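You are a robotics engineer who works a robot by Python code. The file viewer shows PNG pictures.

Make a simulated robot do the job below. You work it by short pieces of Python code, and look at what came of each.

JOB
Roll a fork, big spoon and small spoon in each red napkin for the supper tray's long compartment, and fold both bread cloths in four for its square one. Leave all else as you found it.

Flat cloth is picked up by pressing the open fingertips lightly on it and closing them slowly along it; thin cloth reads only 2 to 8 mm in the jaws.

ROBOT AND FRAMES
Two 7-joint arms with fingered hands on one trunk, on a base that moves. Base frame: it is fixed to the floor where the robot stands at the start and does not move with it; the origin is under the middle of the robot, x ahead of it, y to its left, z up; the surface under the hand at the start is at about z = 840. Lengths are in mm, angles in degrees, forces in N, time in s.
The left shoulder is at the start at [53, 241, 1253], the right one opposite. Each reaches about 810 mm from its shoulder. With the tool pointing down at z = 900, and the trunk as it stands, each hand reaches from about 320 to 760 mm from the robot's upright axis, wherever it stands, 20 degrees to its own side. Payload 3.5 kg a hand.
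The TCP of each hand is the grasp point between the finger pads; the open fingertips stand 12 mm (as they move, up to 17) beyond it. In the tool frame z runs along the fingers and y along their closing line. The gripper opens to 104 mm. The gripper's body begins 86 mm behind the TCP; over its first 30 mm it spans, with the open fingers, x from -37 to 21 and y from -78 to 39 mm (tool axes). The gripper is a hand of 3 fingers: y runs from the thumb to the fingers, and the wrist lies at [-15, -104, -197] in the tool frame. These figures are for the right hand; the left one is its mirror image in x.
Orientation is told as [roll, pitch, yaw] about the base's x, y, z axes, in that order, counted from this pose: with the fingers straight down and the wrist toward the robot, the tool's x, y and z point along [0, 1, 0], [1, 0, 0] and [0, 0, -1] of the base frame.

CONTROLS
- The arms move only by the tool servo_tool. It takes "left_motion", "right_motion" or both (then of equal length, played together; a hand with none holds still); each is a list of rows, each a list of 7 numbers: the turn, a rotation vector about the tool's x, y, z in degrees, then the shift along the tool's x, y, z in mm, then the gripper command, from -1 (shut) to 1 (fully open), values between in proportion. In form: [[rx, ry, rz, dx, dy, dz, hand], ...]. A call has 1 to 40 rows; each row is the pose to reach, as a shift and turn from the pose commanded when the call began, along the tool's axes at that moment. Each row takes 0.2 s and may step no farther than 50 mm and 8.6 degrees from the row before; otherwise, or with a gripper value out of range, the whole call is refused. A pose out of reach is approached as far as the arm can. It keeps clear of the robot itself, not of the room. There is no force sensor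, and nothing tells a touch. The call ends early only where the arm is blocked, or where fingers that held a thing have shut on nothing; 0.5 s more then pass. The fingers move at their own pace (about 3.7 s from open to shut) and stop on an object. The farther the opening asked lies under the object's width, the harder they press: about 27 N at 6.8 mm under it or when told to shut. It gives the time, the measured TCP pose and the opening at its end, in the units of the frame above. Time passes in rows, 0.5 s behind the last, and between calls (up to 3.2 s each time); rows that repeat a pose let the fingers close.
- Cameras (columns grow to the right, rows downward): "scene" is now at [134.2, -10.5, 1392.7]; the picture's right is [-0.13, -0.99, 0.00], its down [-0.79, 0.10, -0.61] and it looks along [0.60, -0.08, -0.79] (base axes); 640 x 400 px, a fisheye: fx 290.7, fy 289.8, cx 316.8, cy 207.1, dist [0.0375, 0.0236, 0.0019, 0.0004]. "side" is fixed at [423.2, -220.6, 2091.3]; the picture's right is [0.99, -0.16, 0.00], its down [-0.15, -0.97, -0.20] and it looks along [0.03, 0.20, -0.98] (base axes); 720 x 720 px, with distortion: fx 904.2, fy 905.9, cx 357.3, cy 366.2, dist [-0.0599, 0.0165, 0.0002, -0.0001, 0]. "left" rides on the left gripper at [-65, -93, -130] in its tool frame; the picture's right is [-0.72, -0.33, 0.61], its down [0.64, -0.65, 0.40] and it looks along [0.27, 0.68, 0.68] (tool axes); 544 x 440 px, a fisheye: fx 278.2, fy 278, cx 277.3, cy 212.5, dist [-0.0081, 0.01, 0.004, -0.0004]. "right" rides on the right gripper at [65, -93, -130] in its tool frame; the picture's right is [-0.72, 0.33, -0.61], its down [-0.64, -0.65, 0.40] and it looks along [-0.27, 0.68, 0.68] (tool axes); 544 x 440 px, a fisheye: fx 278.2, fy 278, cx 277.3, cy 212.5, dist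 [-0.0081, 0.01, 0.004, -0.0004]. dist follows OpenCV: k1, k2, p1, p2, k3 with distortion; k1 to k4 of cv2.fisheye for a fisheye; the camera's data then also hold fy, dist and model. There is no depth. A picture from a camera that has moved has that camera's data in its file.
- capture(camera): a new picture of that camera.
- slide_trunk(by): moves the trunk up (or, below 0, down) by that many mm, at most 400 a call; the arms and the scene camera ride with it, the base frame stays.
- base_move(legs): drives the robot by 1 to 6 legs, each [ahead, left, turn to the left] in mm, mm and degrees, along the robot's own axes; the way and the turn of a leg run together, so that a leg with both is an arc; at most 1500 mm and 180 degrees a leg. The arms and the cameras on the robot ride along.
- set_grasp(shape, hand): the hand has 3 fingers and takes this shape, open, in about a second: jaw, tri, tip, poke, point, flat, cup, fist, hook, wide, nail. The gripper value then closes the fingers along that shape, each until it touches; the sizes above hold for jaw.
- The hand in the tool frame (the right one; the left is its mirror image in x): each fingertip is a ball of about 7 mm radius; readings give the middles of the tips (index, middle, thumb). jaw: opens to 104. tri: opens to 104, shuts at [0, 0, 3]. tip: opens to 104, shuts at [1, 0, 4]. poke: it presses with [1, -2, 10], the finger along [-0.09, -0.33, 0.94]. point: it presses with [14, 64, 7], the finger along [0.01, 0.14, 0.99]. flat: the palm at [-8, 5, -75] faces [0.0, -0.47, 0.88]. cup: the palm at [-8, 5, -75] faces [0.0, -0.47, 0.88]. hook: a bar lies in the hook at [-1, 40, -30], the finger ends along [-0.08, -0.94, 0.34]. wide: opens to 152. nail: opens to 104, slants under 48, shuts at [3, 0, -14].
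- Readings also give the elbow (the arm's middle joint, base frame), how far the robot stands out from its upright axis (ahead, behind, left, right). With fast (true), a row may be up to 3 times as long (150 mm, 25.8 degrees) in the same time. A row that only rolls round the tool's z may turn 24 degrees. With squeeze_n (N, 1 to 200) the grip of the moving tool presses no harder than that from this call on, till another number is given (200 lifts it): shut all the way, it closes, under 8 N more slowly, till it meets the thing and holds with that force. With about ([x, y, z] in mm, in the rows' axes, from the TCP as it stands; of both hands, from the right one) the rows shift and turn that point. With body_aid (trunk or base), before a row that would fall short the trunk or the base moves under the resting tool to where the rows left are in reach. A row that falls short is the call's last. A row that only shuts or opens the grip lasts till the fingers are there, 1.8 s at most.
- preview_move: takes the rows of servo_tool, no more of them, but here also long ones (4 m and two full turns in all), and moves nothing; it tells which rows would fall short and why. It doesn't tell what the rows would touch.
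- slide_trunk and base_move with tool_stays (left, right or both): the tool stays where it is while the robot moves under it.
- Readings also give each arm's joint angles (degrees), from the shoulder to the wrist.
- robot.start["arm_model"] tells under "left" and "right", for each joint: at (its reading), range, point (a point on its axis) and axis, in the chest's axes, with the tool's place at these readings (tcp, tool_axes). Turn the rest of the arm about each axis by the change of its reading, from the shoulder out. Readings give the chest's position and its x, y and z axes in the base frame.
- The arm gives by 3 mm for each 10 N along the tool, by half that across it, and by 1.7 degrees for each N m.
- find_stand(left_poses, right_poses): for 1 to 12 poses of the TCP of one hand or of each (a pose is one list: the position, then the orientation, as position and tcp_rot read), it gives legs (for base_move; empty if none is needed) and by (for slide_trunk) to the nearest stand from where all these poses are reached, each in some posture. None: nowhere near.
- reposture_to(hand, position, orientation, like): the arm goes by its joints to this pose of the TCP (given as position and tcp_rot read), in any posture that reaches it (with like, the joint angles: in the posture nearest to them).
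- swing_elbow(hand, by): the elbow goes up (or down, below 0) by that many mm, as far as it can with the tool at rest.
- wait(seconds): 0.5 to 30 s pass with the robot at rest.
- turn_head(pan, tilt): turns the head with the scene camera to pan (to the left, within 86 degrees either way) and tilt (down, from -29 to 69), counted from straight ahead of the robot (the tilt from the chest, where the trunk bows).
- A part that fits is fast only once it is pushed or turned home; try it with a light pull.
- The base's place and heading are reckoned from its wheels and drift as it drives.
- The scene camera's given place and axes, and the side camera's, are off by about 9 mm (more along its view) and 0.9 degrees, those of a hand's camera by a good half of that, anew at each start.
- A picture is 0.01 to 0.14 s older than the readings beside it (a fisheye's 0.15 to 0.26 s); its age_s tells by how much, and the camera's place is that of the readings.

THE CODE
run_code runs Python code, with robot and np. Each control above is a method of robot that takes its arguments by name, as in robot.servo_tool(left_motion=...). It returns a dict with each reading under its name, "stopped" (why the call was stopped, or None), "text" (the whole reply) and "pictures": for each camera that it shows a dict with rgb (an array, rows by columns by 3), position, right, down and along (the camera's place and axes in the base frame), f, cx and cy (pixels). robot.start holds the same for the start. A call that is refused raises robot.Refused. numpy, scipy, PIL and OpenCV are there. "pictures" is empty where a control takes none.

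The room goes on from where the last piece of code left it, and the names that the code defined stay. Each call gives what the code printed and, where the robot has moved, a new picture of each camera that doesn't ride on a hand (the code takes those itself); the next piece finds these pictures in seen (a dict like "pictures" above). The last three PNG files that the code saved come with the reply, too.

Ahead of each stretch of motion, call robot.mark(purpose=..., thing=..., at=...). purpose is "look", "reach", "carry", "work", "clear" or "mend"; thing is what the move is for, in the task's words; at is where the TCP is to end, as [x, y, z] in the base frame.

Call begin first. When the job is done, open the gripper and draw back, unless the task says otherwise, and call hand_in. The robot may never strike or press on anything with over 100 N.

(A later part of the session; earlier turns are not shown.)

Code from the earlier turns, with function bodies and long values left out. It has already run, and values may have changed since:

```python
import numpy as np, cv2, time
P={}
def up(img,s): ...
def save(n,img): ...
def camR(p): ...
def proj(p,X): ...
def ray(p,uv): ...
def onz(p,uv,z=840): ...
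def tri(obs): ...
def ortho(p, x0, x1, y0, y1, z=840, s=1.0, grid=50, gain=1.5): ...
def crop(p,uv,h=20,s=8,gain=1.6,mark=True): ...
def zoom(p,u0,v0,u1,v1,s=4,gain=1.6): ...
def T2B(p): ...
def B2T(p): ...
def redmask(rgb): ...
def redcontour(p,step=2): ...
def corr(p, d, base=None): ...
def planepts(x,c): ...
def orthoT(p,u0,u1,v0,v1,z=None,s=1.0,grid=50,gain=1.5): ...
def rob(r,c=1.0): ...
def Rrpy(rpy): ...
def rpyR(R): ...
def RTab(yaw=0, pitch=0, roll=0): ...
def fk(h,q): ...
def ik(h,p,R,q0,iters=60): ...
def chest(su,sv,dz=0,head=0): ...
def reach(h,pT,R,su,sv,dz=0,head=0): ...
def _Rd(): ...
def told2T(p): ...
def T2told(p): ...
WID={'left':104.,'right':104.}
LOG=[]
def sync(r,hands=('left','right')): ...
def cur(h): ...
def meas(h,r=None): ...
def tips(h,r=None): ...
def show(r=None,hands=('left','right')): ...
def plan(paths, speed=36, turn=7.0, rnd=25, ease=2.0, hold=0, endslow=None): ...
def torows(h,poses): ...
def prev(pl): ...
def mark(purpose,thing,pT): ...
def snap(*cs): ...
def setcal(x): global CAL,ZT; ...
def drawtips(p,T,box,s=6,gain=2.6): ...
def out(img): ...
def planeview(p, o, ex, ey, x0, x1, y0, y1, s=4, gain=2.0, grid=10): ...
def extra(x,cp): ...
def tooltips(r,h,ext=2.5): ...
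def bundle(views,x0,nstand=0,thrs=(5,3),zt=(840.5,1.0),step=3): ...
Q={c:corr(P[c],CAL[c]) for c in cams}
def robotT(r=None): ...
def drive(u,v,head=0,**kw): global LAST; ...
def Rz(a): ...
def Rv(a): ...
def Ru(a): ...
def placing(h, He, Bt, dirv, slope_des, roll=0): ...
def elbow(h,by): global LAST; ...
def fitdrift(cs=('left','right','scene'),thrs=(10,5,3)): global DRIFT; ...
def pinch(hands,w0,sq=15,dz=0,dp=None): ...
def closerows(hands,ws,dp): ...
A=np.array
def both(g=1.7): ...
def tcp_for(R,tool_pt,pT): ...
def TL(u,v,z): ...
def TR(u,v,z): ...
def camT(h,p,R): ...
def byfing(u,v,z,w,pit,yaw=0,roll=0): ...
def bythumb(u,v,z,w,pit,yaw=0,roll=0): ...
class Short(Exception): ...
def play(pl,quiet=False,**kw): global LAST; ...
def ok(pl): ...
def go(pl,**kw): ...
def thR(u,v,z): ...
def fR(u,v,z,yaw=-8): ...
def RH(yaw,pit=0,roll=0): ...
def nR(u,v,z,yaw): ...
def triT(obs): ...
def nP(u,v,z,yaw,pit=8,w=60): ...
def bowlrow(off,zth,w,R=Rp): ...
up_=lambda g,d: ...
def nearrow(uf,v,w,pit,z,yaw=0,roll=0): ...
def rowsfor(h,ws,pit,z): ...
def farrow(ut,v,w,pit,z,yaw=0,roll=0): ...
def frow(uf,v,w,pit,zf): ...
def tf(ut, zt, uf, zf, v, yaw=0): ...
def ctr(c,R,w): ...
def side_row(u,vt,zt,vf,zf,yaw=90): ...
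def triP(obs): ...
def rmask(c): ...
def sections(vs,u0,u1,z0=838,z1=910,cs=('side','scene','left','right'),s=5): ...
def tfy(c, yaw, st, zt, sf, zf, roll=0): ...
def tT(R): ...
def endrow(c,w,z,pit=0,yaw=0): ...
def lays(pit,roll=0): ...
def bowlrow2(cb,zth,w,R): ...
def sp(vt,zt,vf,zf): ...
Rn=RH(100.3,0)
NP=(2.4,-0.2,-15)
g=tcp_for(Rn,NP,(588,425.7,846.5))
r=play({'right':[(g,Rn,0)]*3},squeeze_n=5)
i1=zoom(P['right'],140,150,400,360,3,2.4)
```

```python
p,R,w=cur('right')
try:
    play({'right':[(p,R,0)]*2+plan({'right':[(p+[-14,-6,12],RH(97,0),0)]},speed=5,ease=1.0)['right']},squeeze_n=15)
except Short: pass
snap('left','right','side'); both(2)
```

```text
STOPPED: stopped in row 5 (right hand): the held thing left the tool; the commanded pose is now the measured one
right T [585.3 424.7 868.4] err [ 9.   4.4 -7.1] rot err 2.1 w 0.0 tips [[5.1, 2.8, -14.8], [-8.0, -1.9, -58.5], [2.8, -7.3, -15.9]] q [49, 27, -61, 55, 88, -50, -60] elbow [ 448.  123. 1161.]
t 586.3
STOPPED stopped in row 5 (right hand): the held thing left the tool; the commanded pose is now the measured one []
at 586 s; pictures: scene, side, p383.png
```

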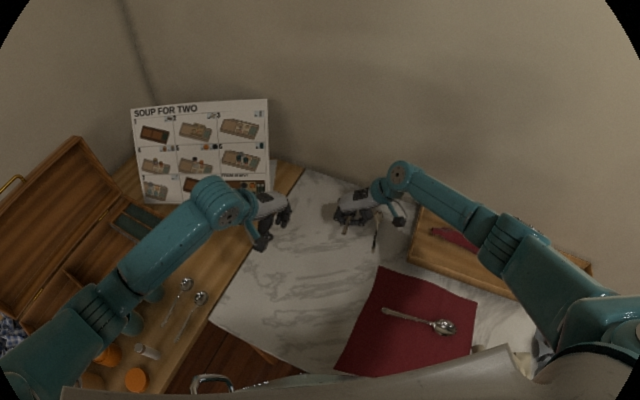

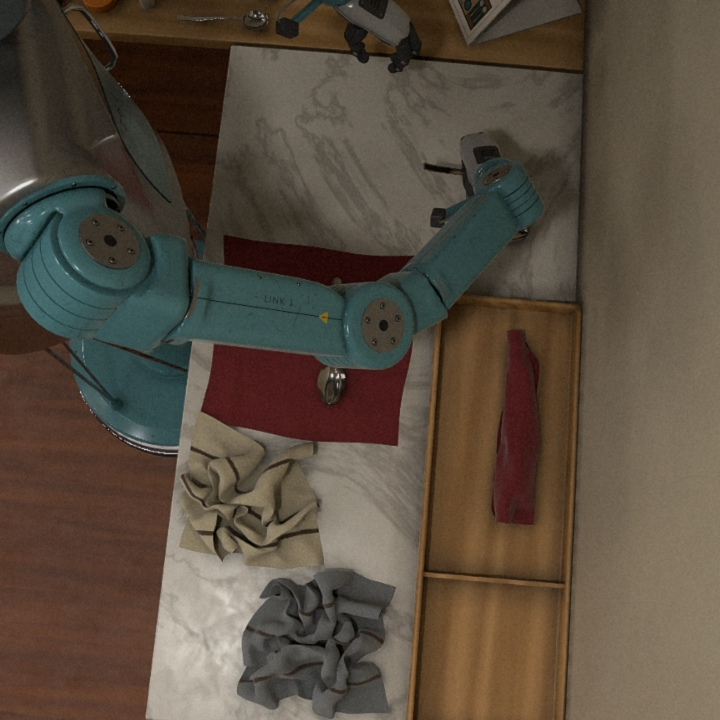

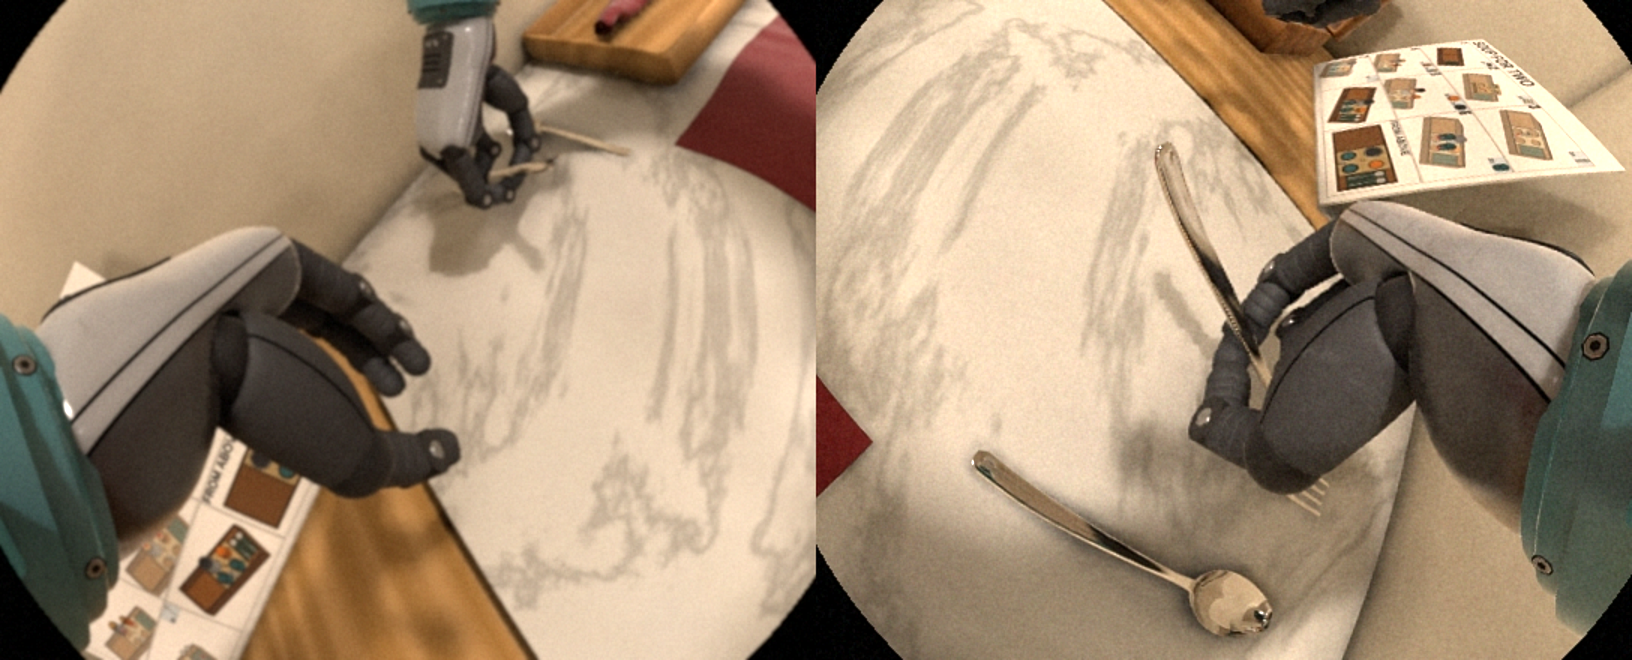

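```python
p,R,w=cur('right'); g2=A([586,426,836.])
mark('mend','second fork',g2)
rows=plan({'right':[(g2,RH(98,0),0)]},speed=6,ease=1.2)['right']+[(g2,RH(98,0),w_) for w_ in (6,12,18,18,18)]
r=robot.servo_tool(right_motion=torows('right',rows),squeeze_n=5); LAST=r; LOG.append(r); print(r['stopped']); sync(r,('right',)); WID['right']=18; show(r,('right',))
print(tips('right').round(1))
snap('left','right','side'); both(2)
out(np.hstack([orthoT(Q[c_],480,720,385,465,z=849,s=4.5,grid=10,gain=2) for c_ in ('right','left','side')]))
```

```text
None
right T [585.8 425.9 836. ] err [0. 0. 0.] rot err 0.0 w 18.0 tips [[2.4, 17.5, -13.2], [-8.6, -3.8, -47.3], [2.5, -16.7, -15.5]] q [48, 22, -59, 44, 90, -48, -68] elbow [ 438.  145. 1151.]
t 589.6
[[581.  442.9 849.2]
 [595.  423.3 883.3]
 [585.7 409.  851.5]]
at 590 s; pictures: scene, side, p384.png, p385.png
```

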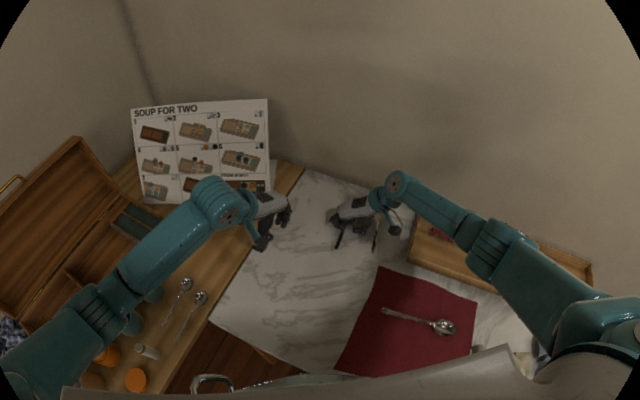

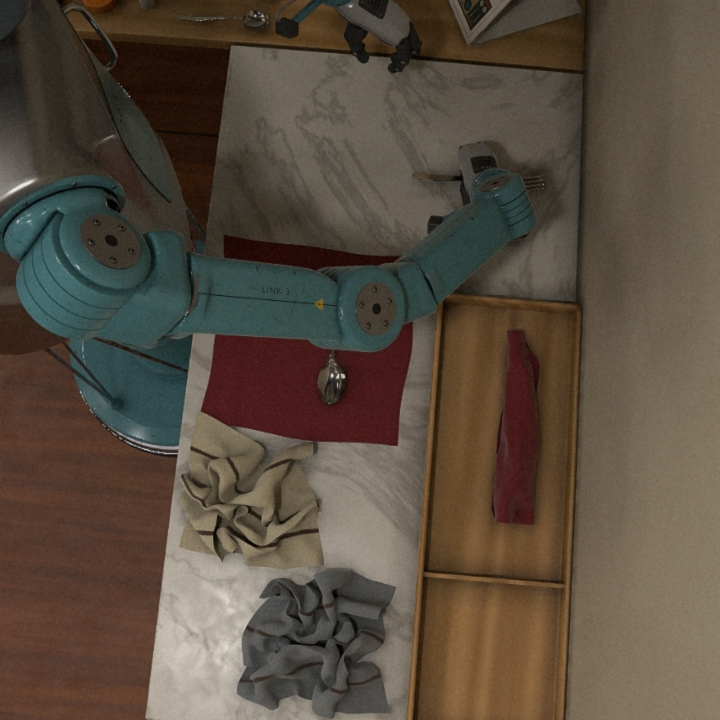

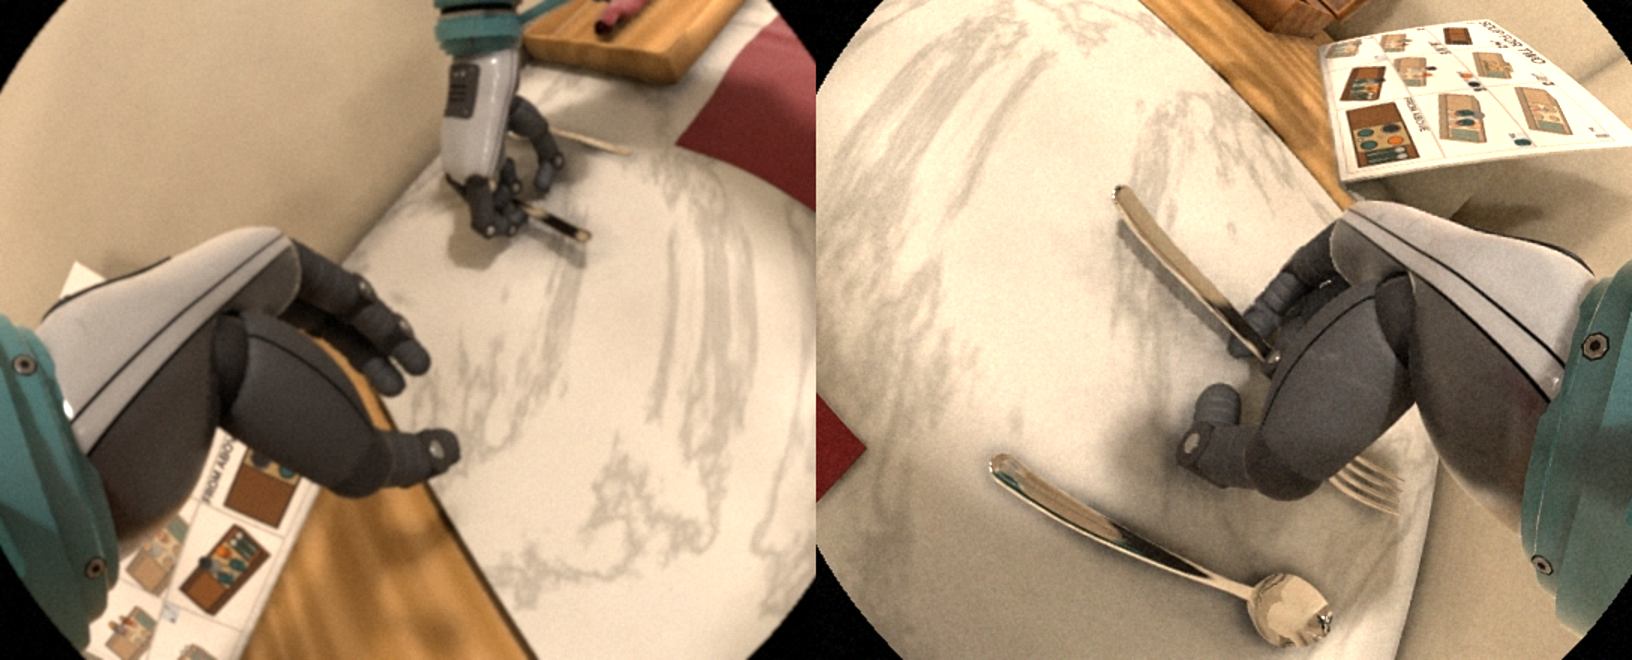

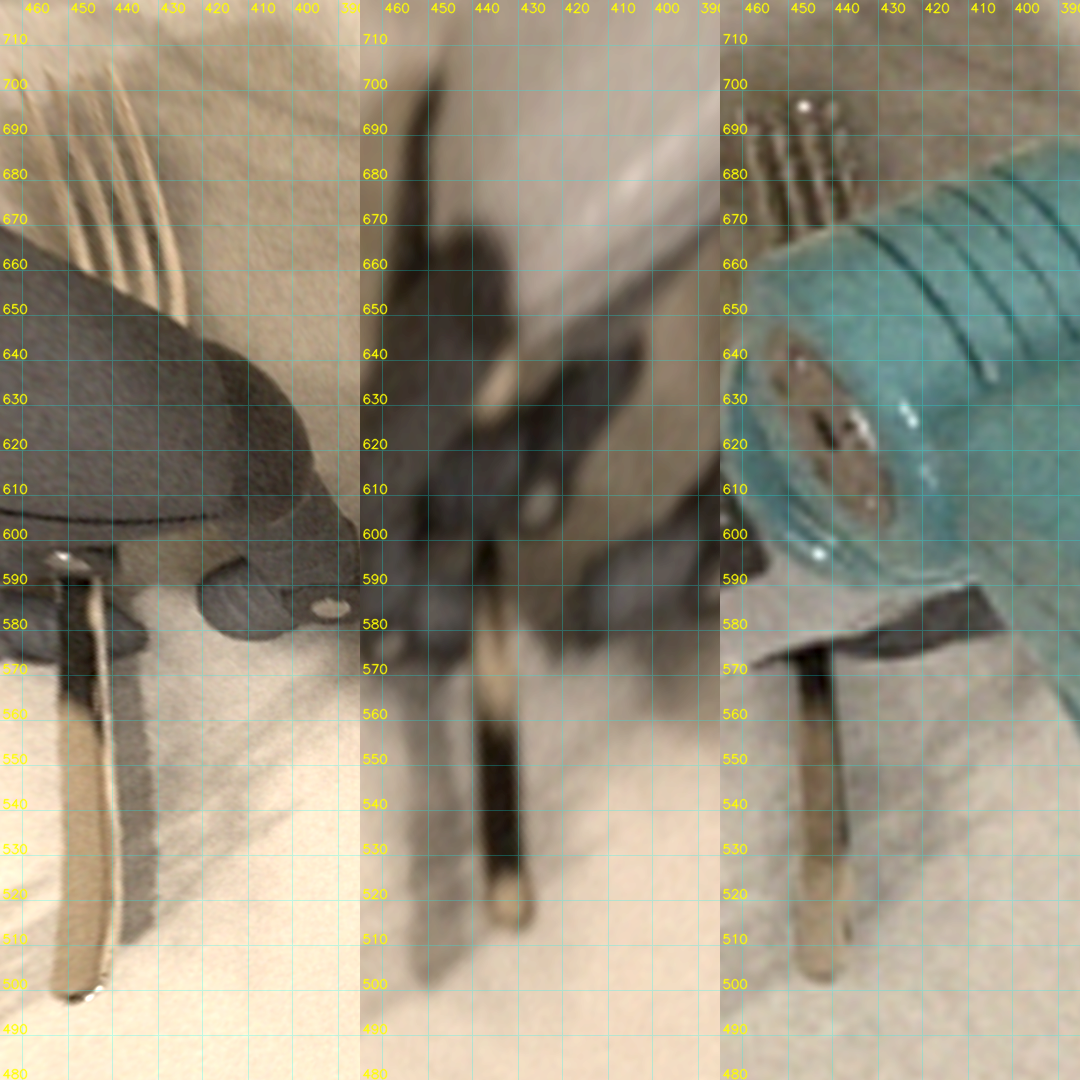

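```python
rows=[(A([586+0.2*(w_-18),426-0.3*(w_-18),836+0.55*(w_-18)]),RH(98,-0.3*(w_-18)),w_) for w_ in (23,28,33,38,43,48,48)]
play({'right':rows},squeeze_n=5)
print(tips('right').round(1))
snap('left','right','side'); both(2)
out(np.hstack([orthoT(Q[c_],480,720,385,465,z=849,s=4.5,grid=10,gain=2) for c_ in ('right','left','side')]))
```

```text
right T [591.7 417.5 853. ] err [-0.3  0.5  0.5] rot err 0.2 w 49.0 tips [[1.2, 30.9, -13.7], [-8.6, -3.8, -47.3], [0.8, -31.6, -14.0]] q [44, 26, -52, 48, 98, -49, -77] elbow [ 435.  116. 1144.]
t 591.2
[[586.6 445.5 871.3]
 [601.8 407.8 899.2]
 [595.6 384.3 862. ]]
at 591 s; pictures: scene, side, p386.png, p387.png
```

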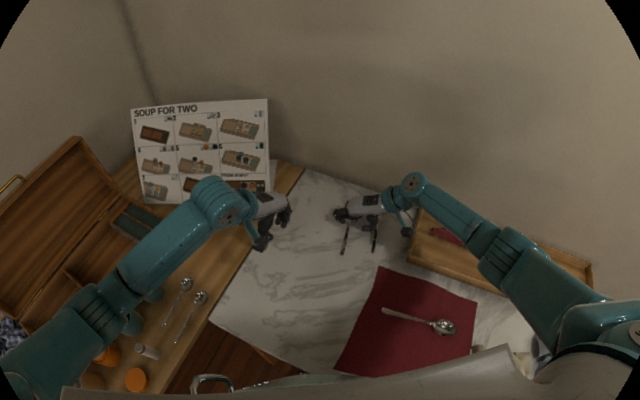

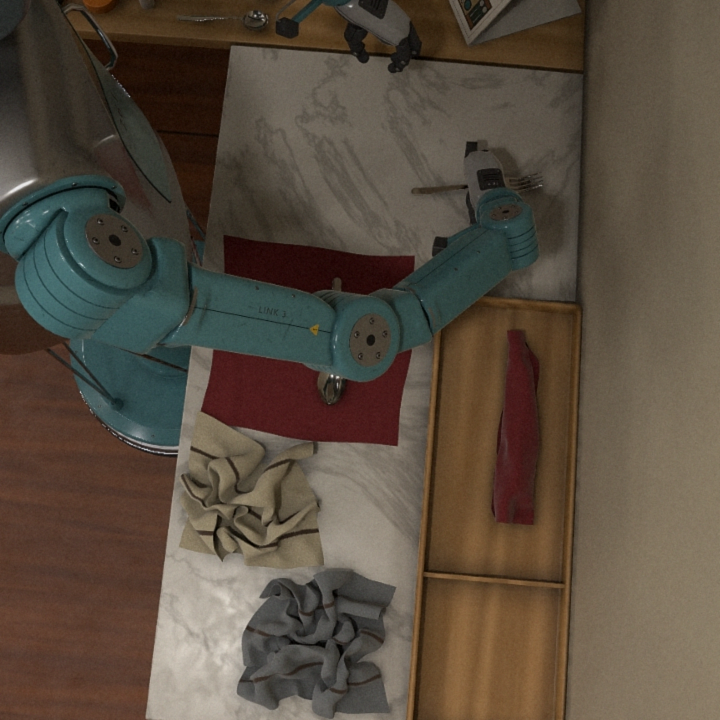

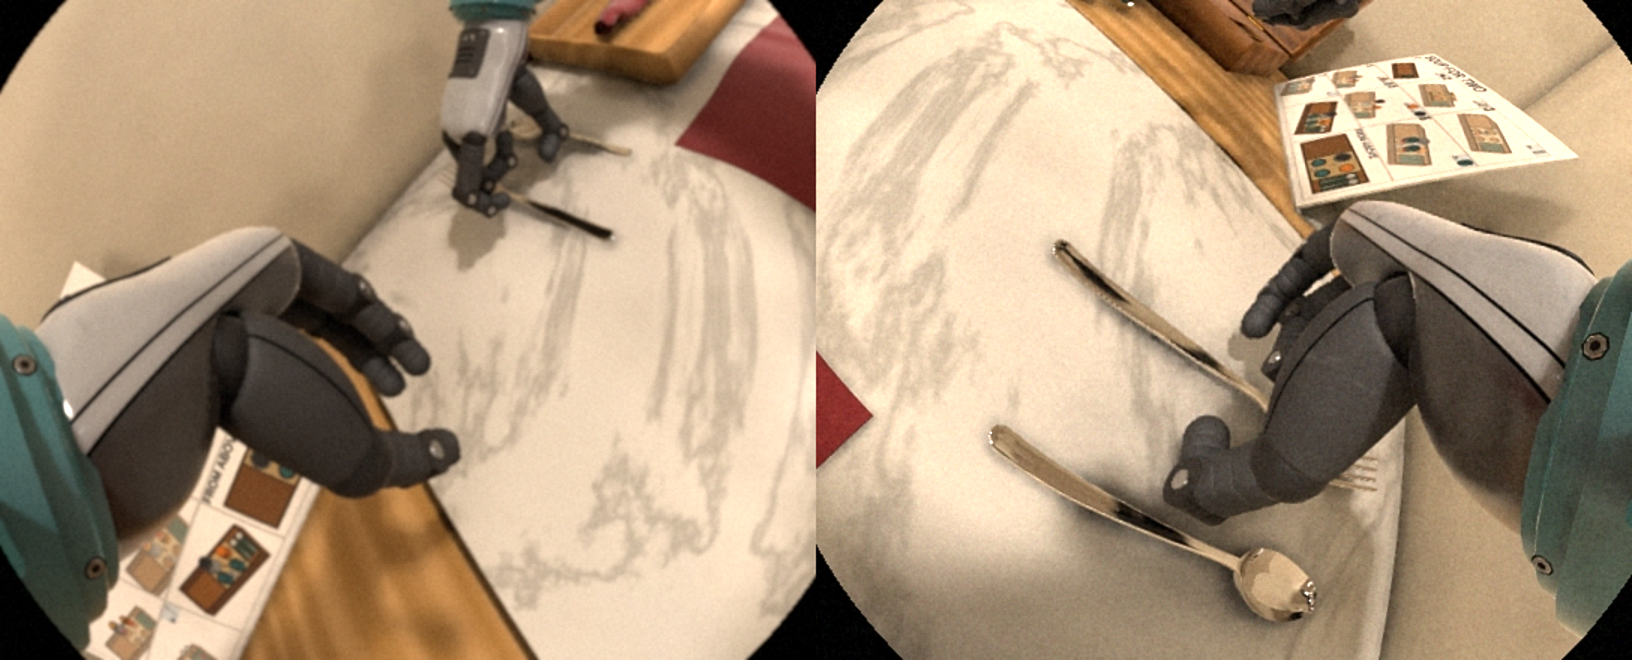

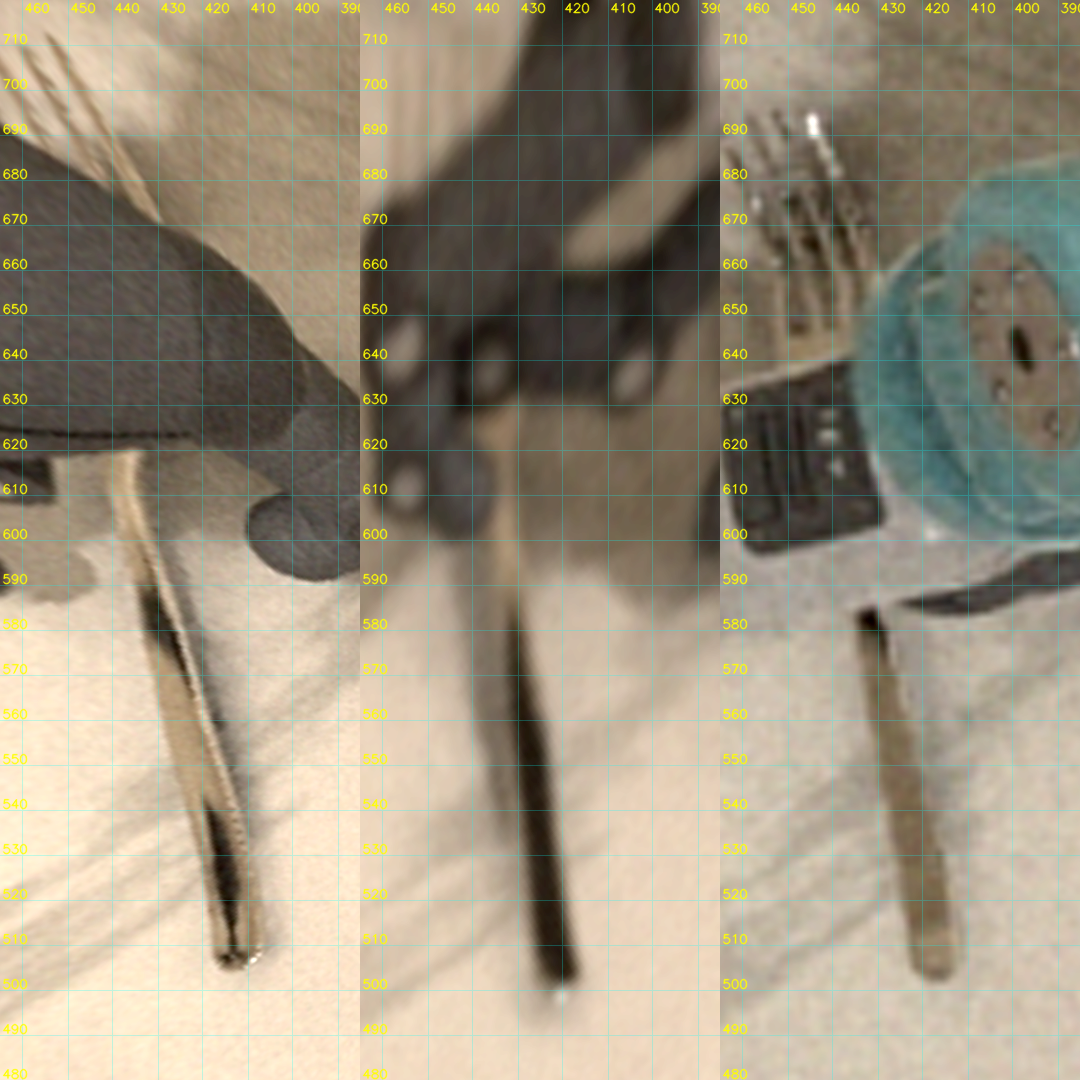

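```python
Rn=RH(99,0)
g=tcp_for(Rn,NP,(611,434.2,849.0)); print(g)
mark('mend','second fork',g)
go(plan({'right':[(g+[-4,0,17],Rn,19),(g,Rn,17)]},speed=[8,6],ease=1.2),squeeze_n=5); print(tips('right').round(1))
snap('right'); i0=zoom(P['right'],160,150,400,360,2.2,2.4)
r=play({'right':[(g,Rn,0)]*3},squeeze_n=5); print(tips('right').round(1))
snap('right'); i1=zoom(P['right'],160,150,400,360,2.2,2.4)
mark('carry','second fork',(385,166,850))
try:
    play({'right':[(g+[0,0,dz_],Rn,0) for dz_ in (4,10,17,24)]})
except Short: pass
snap('left','right','side'); out(np.hstack([i0,i1,zoom(P['right'],160,150,400,360,2.2,2.4)])); both(2)
```

```text
[613.33916512 434.77298038 834.        ]
10 rows: every row is in reach
right T [612.1 434.  834.6] err [-1.2 -0.8  0.6] rot err 0.2 w 17.1 tips [[3.3, 15.5, -12.7], [-8.6, -3.8, -47.3], [1.2, -16.6, -15.7]] q [58, 6, -53, 6, 98, -53, -94] elbow [ 433.  235. 1188.]
t 593.8
[[606.4 448.8 847.3]
 [621.1 431.6 881.9]
 [613.5 417.4 850.3]]
right T [612.1 434.2 834.6] err [-1.3 -0.6  0.6] rot err 0.2 w 0.0 tips [[3.1, 2.2, -15.3], [-9.1, -2.9, -57.3], [3.2, -8.8, -16.5]] q [58, 6, -53, 6, 98, -53, -94] elbow [ 433.  235. 1188.]
t 595.9
[[608.6 435.9 849.9]
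 [621.3 432.8 891.9]
 [610.2 425.  851.1]]
right T [613.7 434.9 858.1] err [0.3 0.1 0.1] rot err 0.2 w 0.0 tips [[3.8, 2.7, -13.5], [-9.3, -3.3, -55.9], [3.2, -8.8, -16.5]] q [54, 17, -57, 34, 92, -53, -74] elbow [ 446.  175. 1170.]
t 597.2
at 597 s; pictures: scene, side, p388.png, p389.png
```

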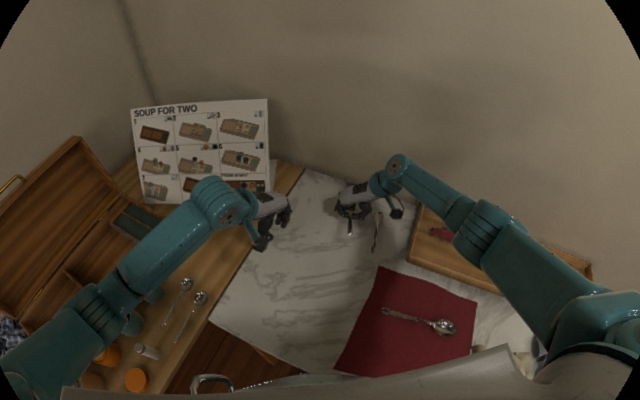

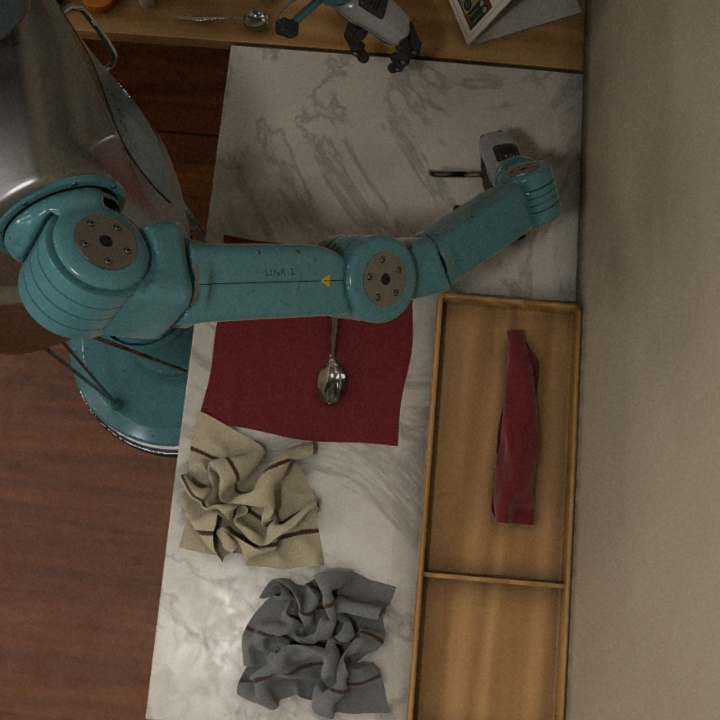

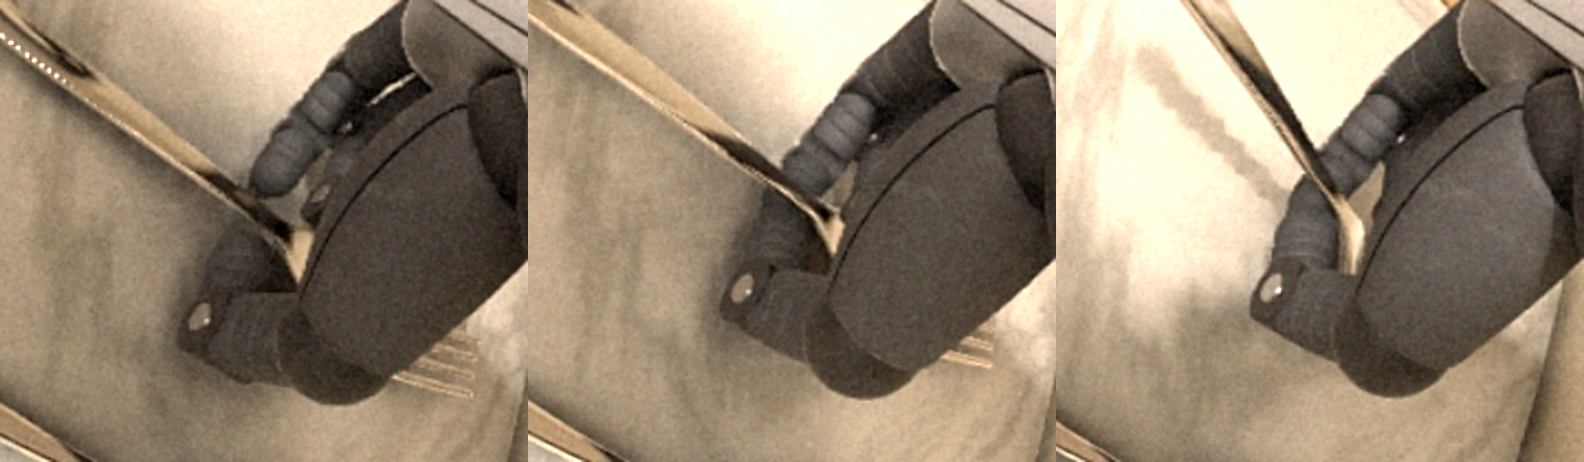

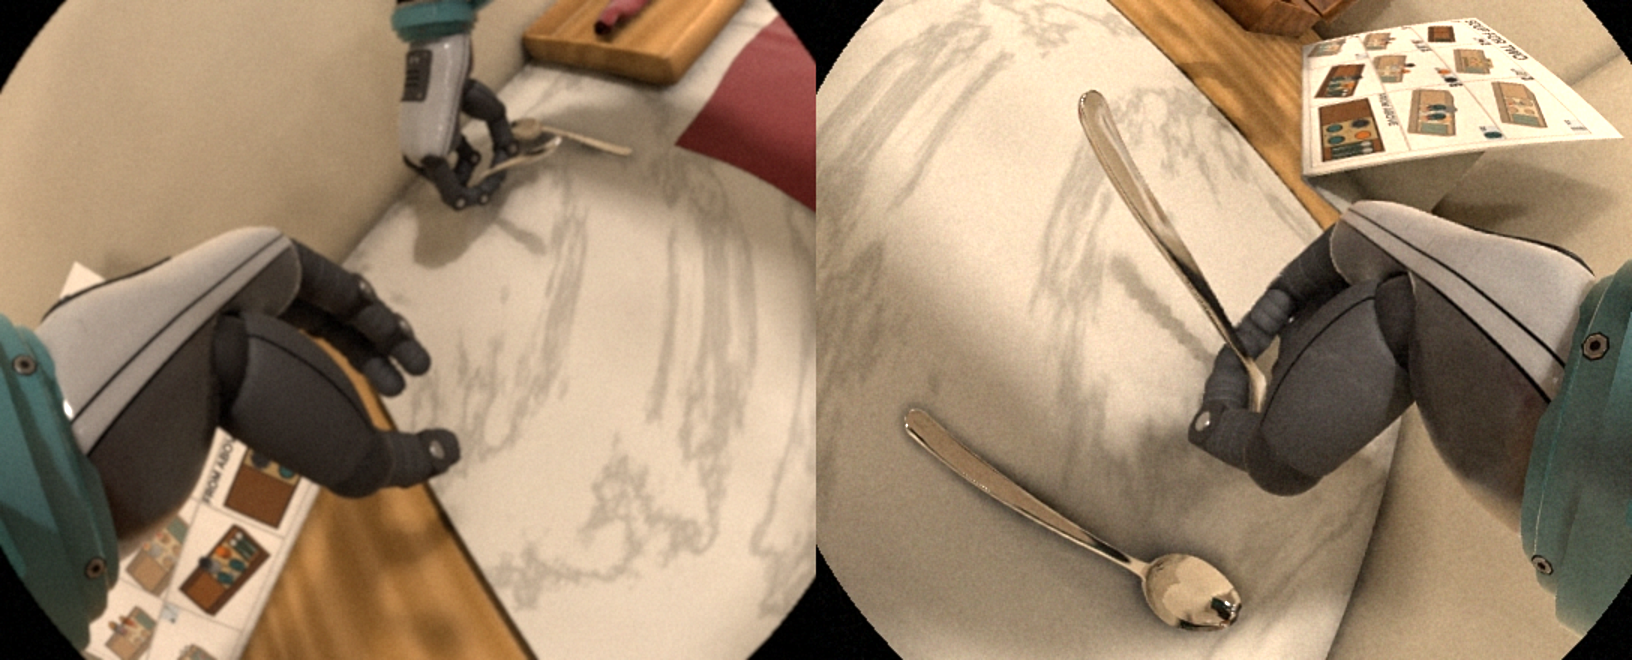

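```python
mark('mend','second fork',(575,428,835))
rows=plan({'right':[(A([585,430.5,846.]),Rn,0),(A([575,428.5,835.]),Rn,0)]},speed=[8,6],ease=1.2)['right']
rows+=[(A([575,428.5,835+0.12*w_]),RH(99,-0.12*w_),w_) for w_ in (7,14,21,27,33,38,38)]
r=robot.servo_tool(right_motion=torows('right',rows),squeeze_n=5); LAST=r; LOG.append(r); print(r['stopped']); sync(r,('right',)); WID['right']=38; show(r,('right',))
print(tips('right').round(1))
snap('left','right','side'); both(2)
out(np.hstack([orthoT(Q[c_],440,680,385,465,z=846,s=4.5,grid=10,gain=2) for c_ in ('right','left','side')]))
```

```text
None
right T [575.5 429.2 840. ] err [0. 0. 0.] rot err 0.0 w 37.8 tips [[1.0, 25.5, -14.4], [-8.8, -3.7, -46.7], [2.0, -27.1, -14.5]] q [44, 24, -56, 50, 92, -47, -70] elbow [ 432.  128. 1142.]
t 600.6
[[570.6 453.  856.3]
 [585.  423.3 886.3]
 [577.9 401.1 852.4]]
at 601 s; pictures: scene, side, p390.png, p391.png
```

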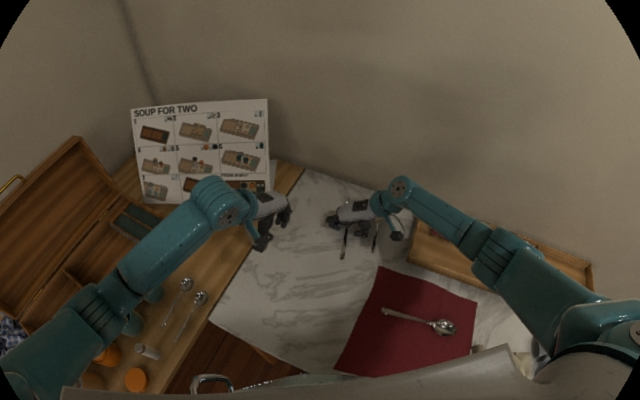

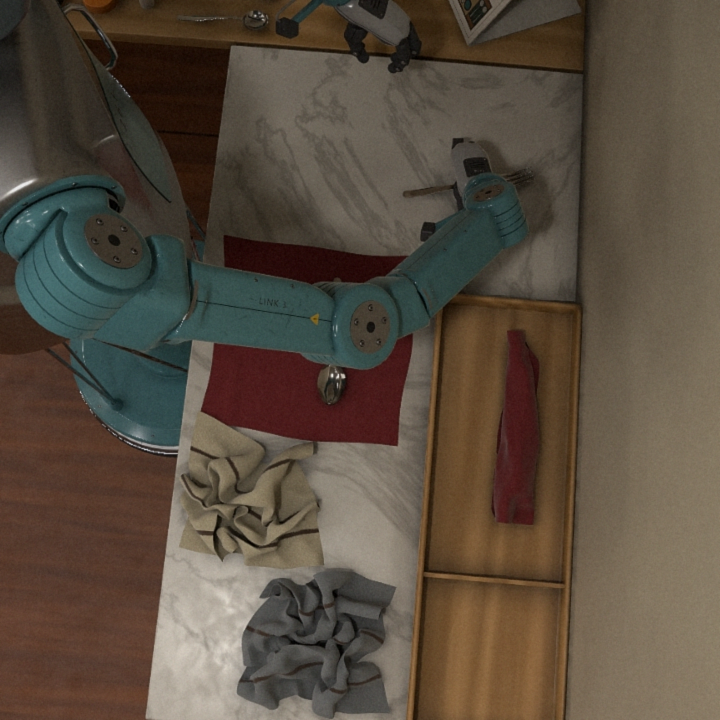

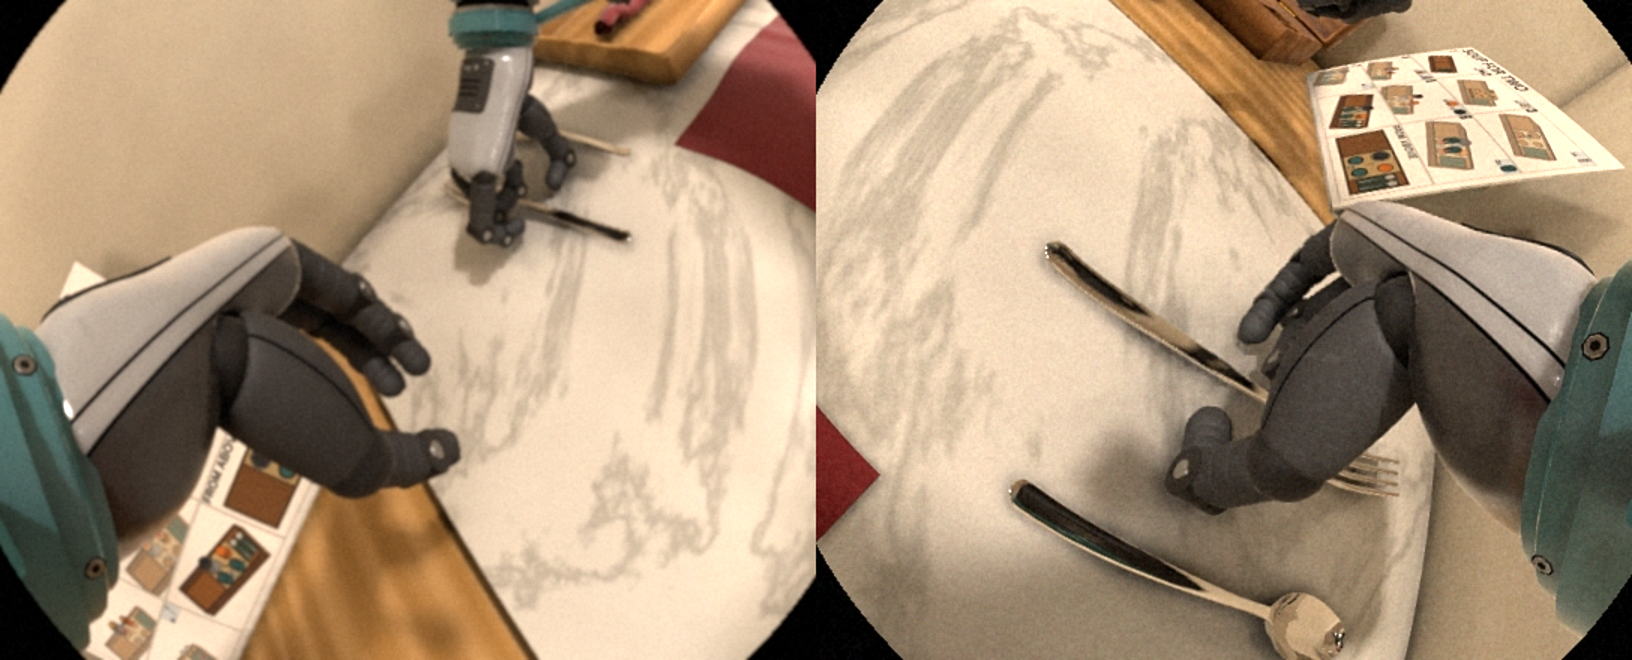

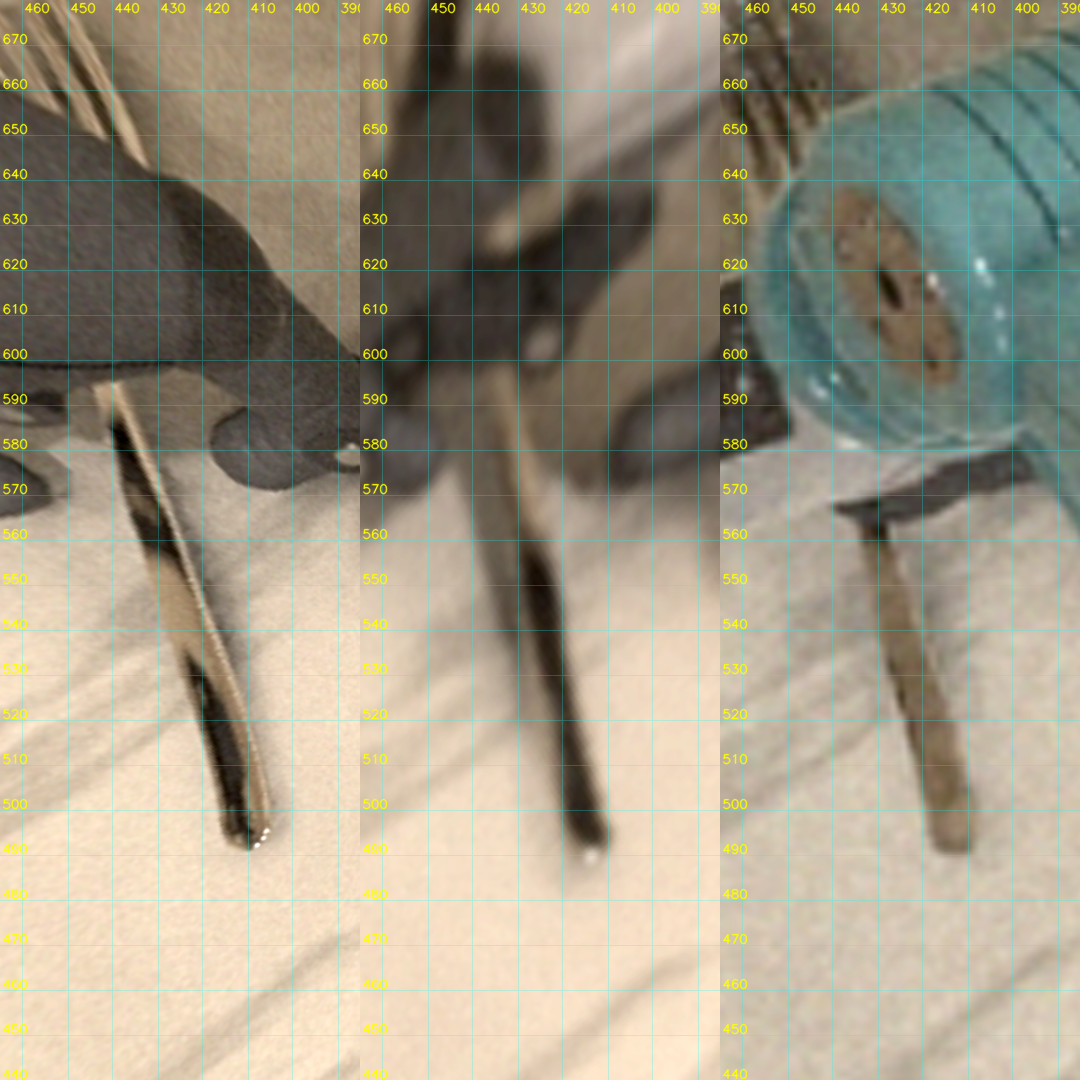

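```python
Rn=RH(103,0,-7)
g=tcp_for(Rn,(2,-0.8,-14.5),(620,443.0,846.3)); print(g)
mark('mend','second fork',g)
go(plan({'right':[(g+[-22,-5,11],RH(102,0,-4),39),(g+[0,0,10],Rn,38),(g,Rn,37)]},speed=[10,8,5],ease=1.2),squeeze_n=5); print(tips('right').round(1))
snap('right'); i0=zoom(P['right'],160,150,400,360,2.2,2.4)
r=play({'right':[(g,Rn,0)]*3},squeeze_n=5); print(tips('right').round(1))
snap('right'); i1=zoom(P['right'],160,150,400,360,2.2,2.4)
if r['right_width']>12:
    mark('carry','second fork',(385,140,850))
    try:
        play({'right':[(g+[0,0,dz_],Rn,0) for dz_ in (5,12,20,28)]})
    except Short: pass
snap('left','right','side'); out(np.hstack([i0,i1,zoom(P['right'],160,150,400,360,2.2,2.4)])); both(2)
```

```text
[623.47606835 444.6235569  832.15181949]
9 rows: every row is in reach
right T [622.6 445.  833.5] err [-0.9  0.4  1.3] rot err 0.2 w 37.2 tips [[1.8, 25.0, -13.8], [-8.8, -3.7, -46.7], [2.0, -27.1, -14.5]] q [55, 9, -52, 17, 94, -49, -93] elbow [ 432.  216. 1174.]
t 602.7
[[613.7 468.6 847. ]
 [626.5 442.  880.9]
 [625.  417.7 847.6]]
right T [622.2 445.  833. ] err [-1.3  0.4  0.8] rot err 0.2 w 16.7 tips [[3.2, 13.8, -15.2], [-8.2, -4.5, -55.2], [3.0, -16.3, -14.5]] q [55, 9, -52, 17, 93, -49, -93] elbow [ 432.  216. 1174.]
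t 604.8
[[614.2 457.3 847.7]
 [624.7 440.8 888.8]
 [621.2 428.  847. ]]
STOPPED: stopped in row 4 (right hand): the held thing left the tool; the commanded pose is now the measured one
right T [623.7 444.1 859.2] err [ 0.2 -0.5 -1. ] rot err 0.2 w 1.2 tips [[4.1, 5.5, -13.0], [-8.5, -4.1, -48.0], [1.8, -10.6, -15.6]] q [52, 17, -56, 36, 88, -50, -78] elbow [ 443.  173. 1167.]
t 606.3
STOPPED stopped in row 4 (right hand): the held thing left the tool; the commanded pose is now the measured one []
at 606 s; pictures: scene, side, p392.png, p393.png
```

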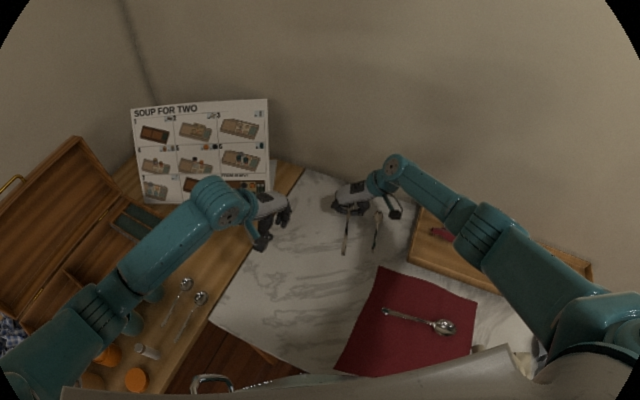

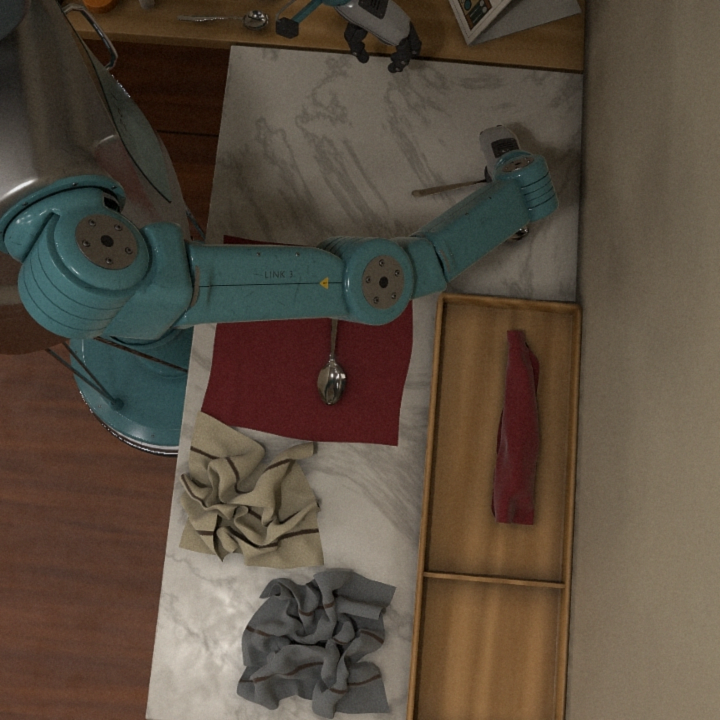

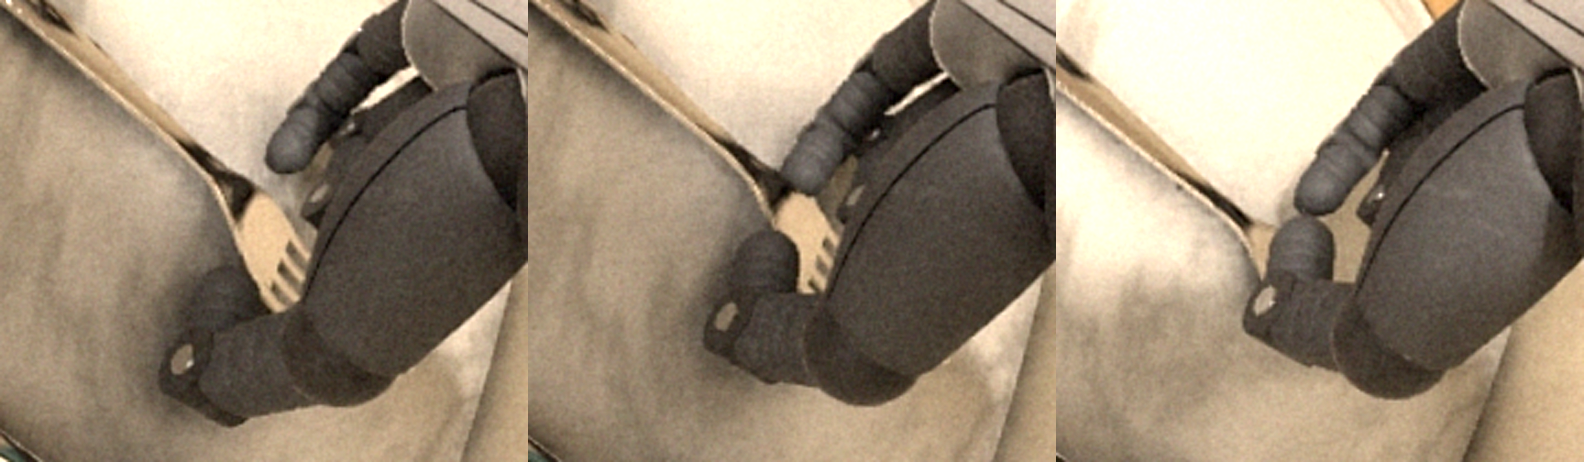

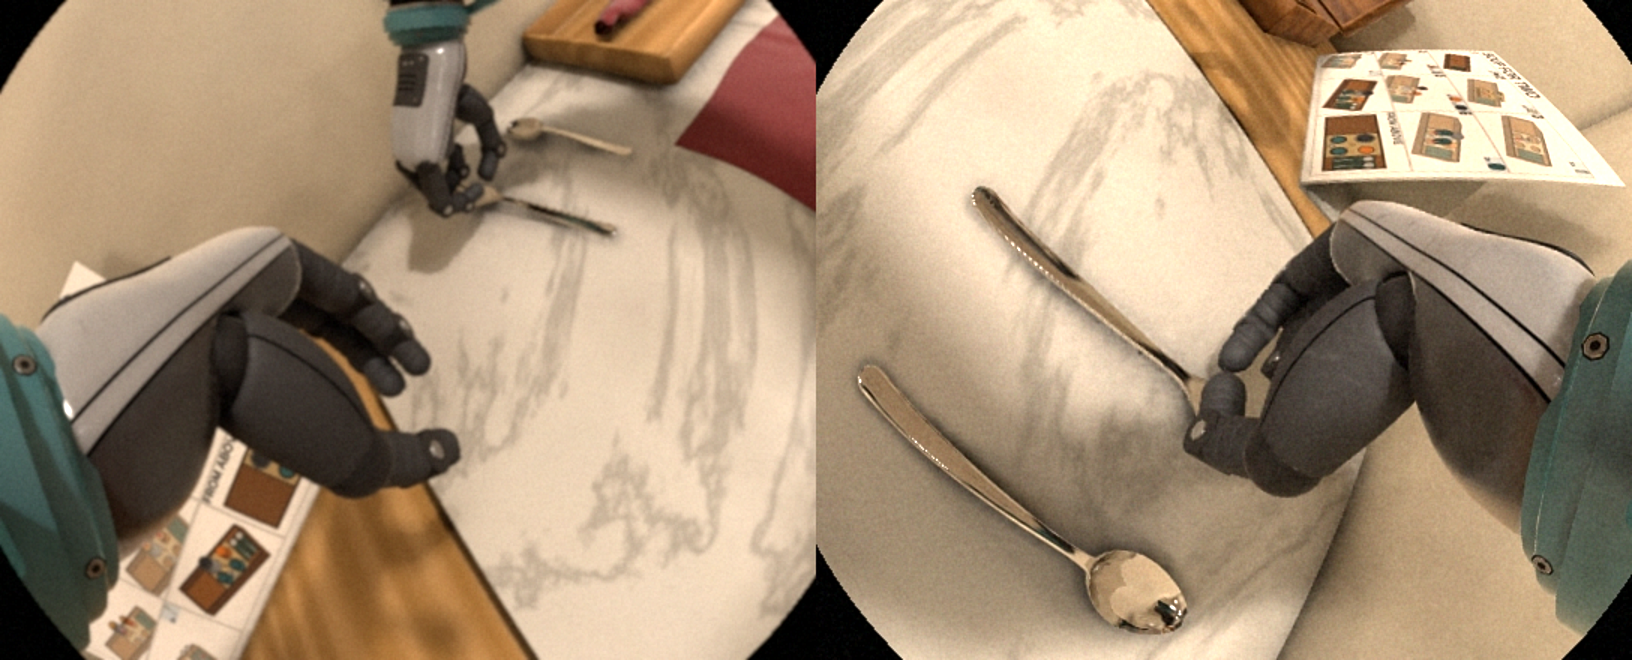

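```python
out(np.hstack([orthoT(Q[c_],470,700,385,465,z=847,s=4.5,grid=10,gain=2) for c_ in ('right','left','side')]))
```

```text
at 606 s; pictures: p394.png
```

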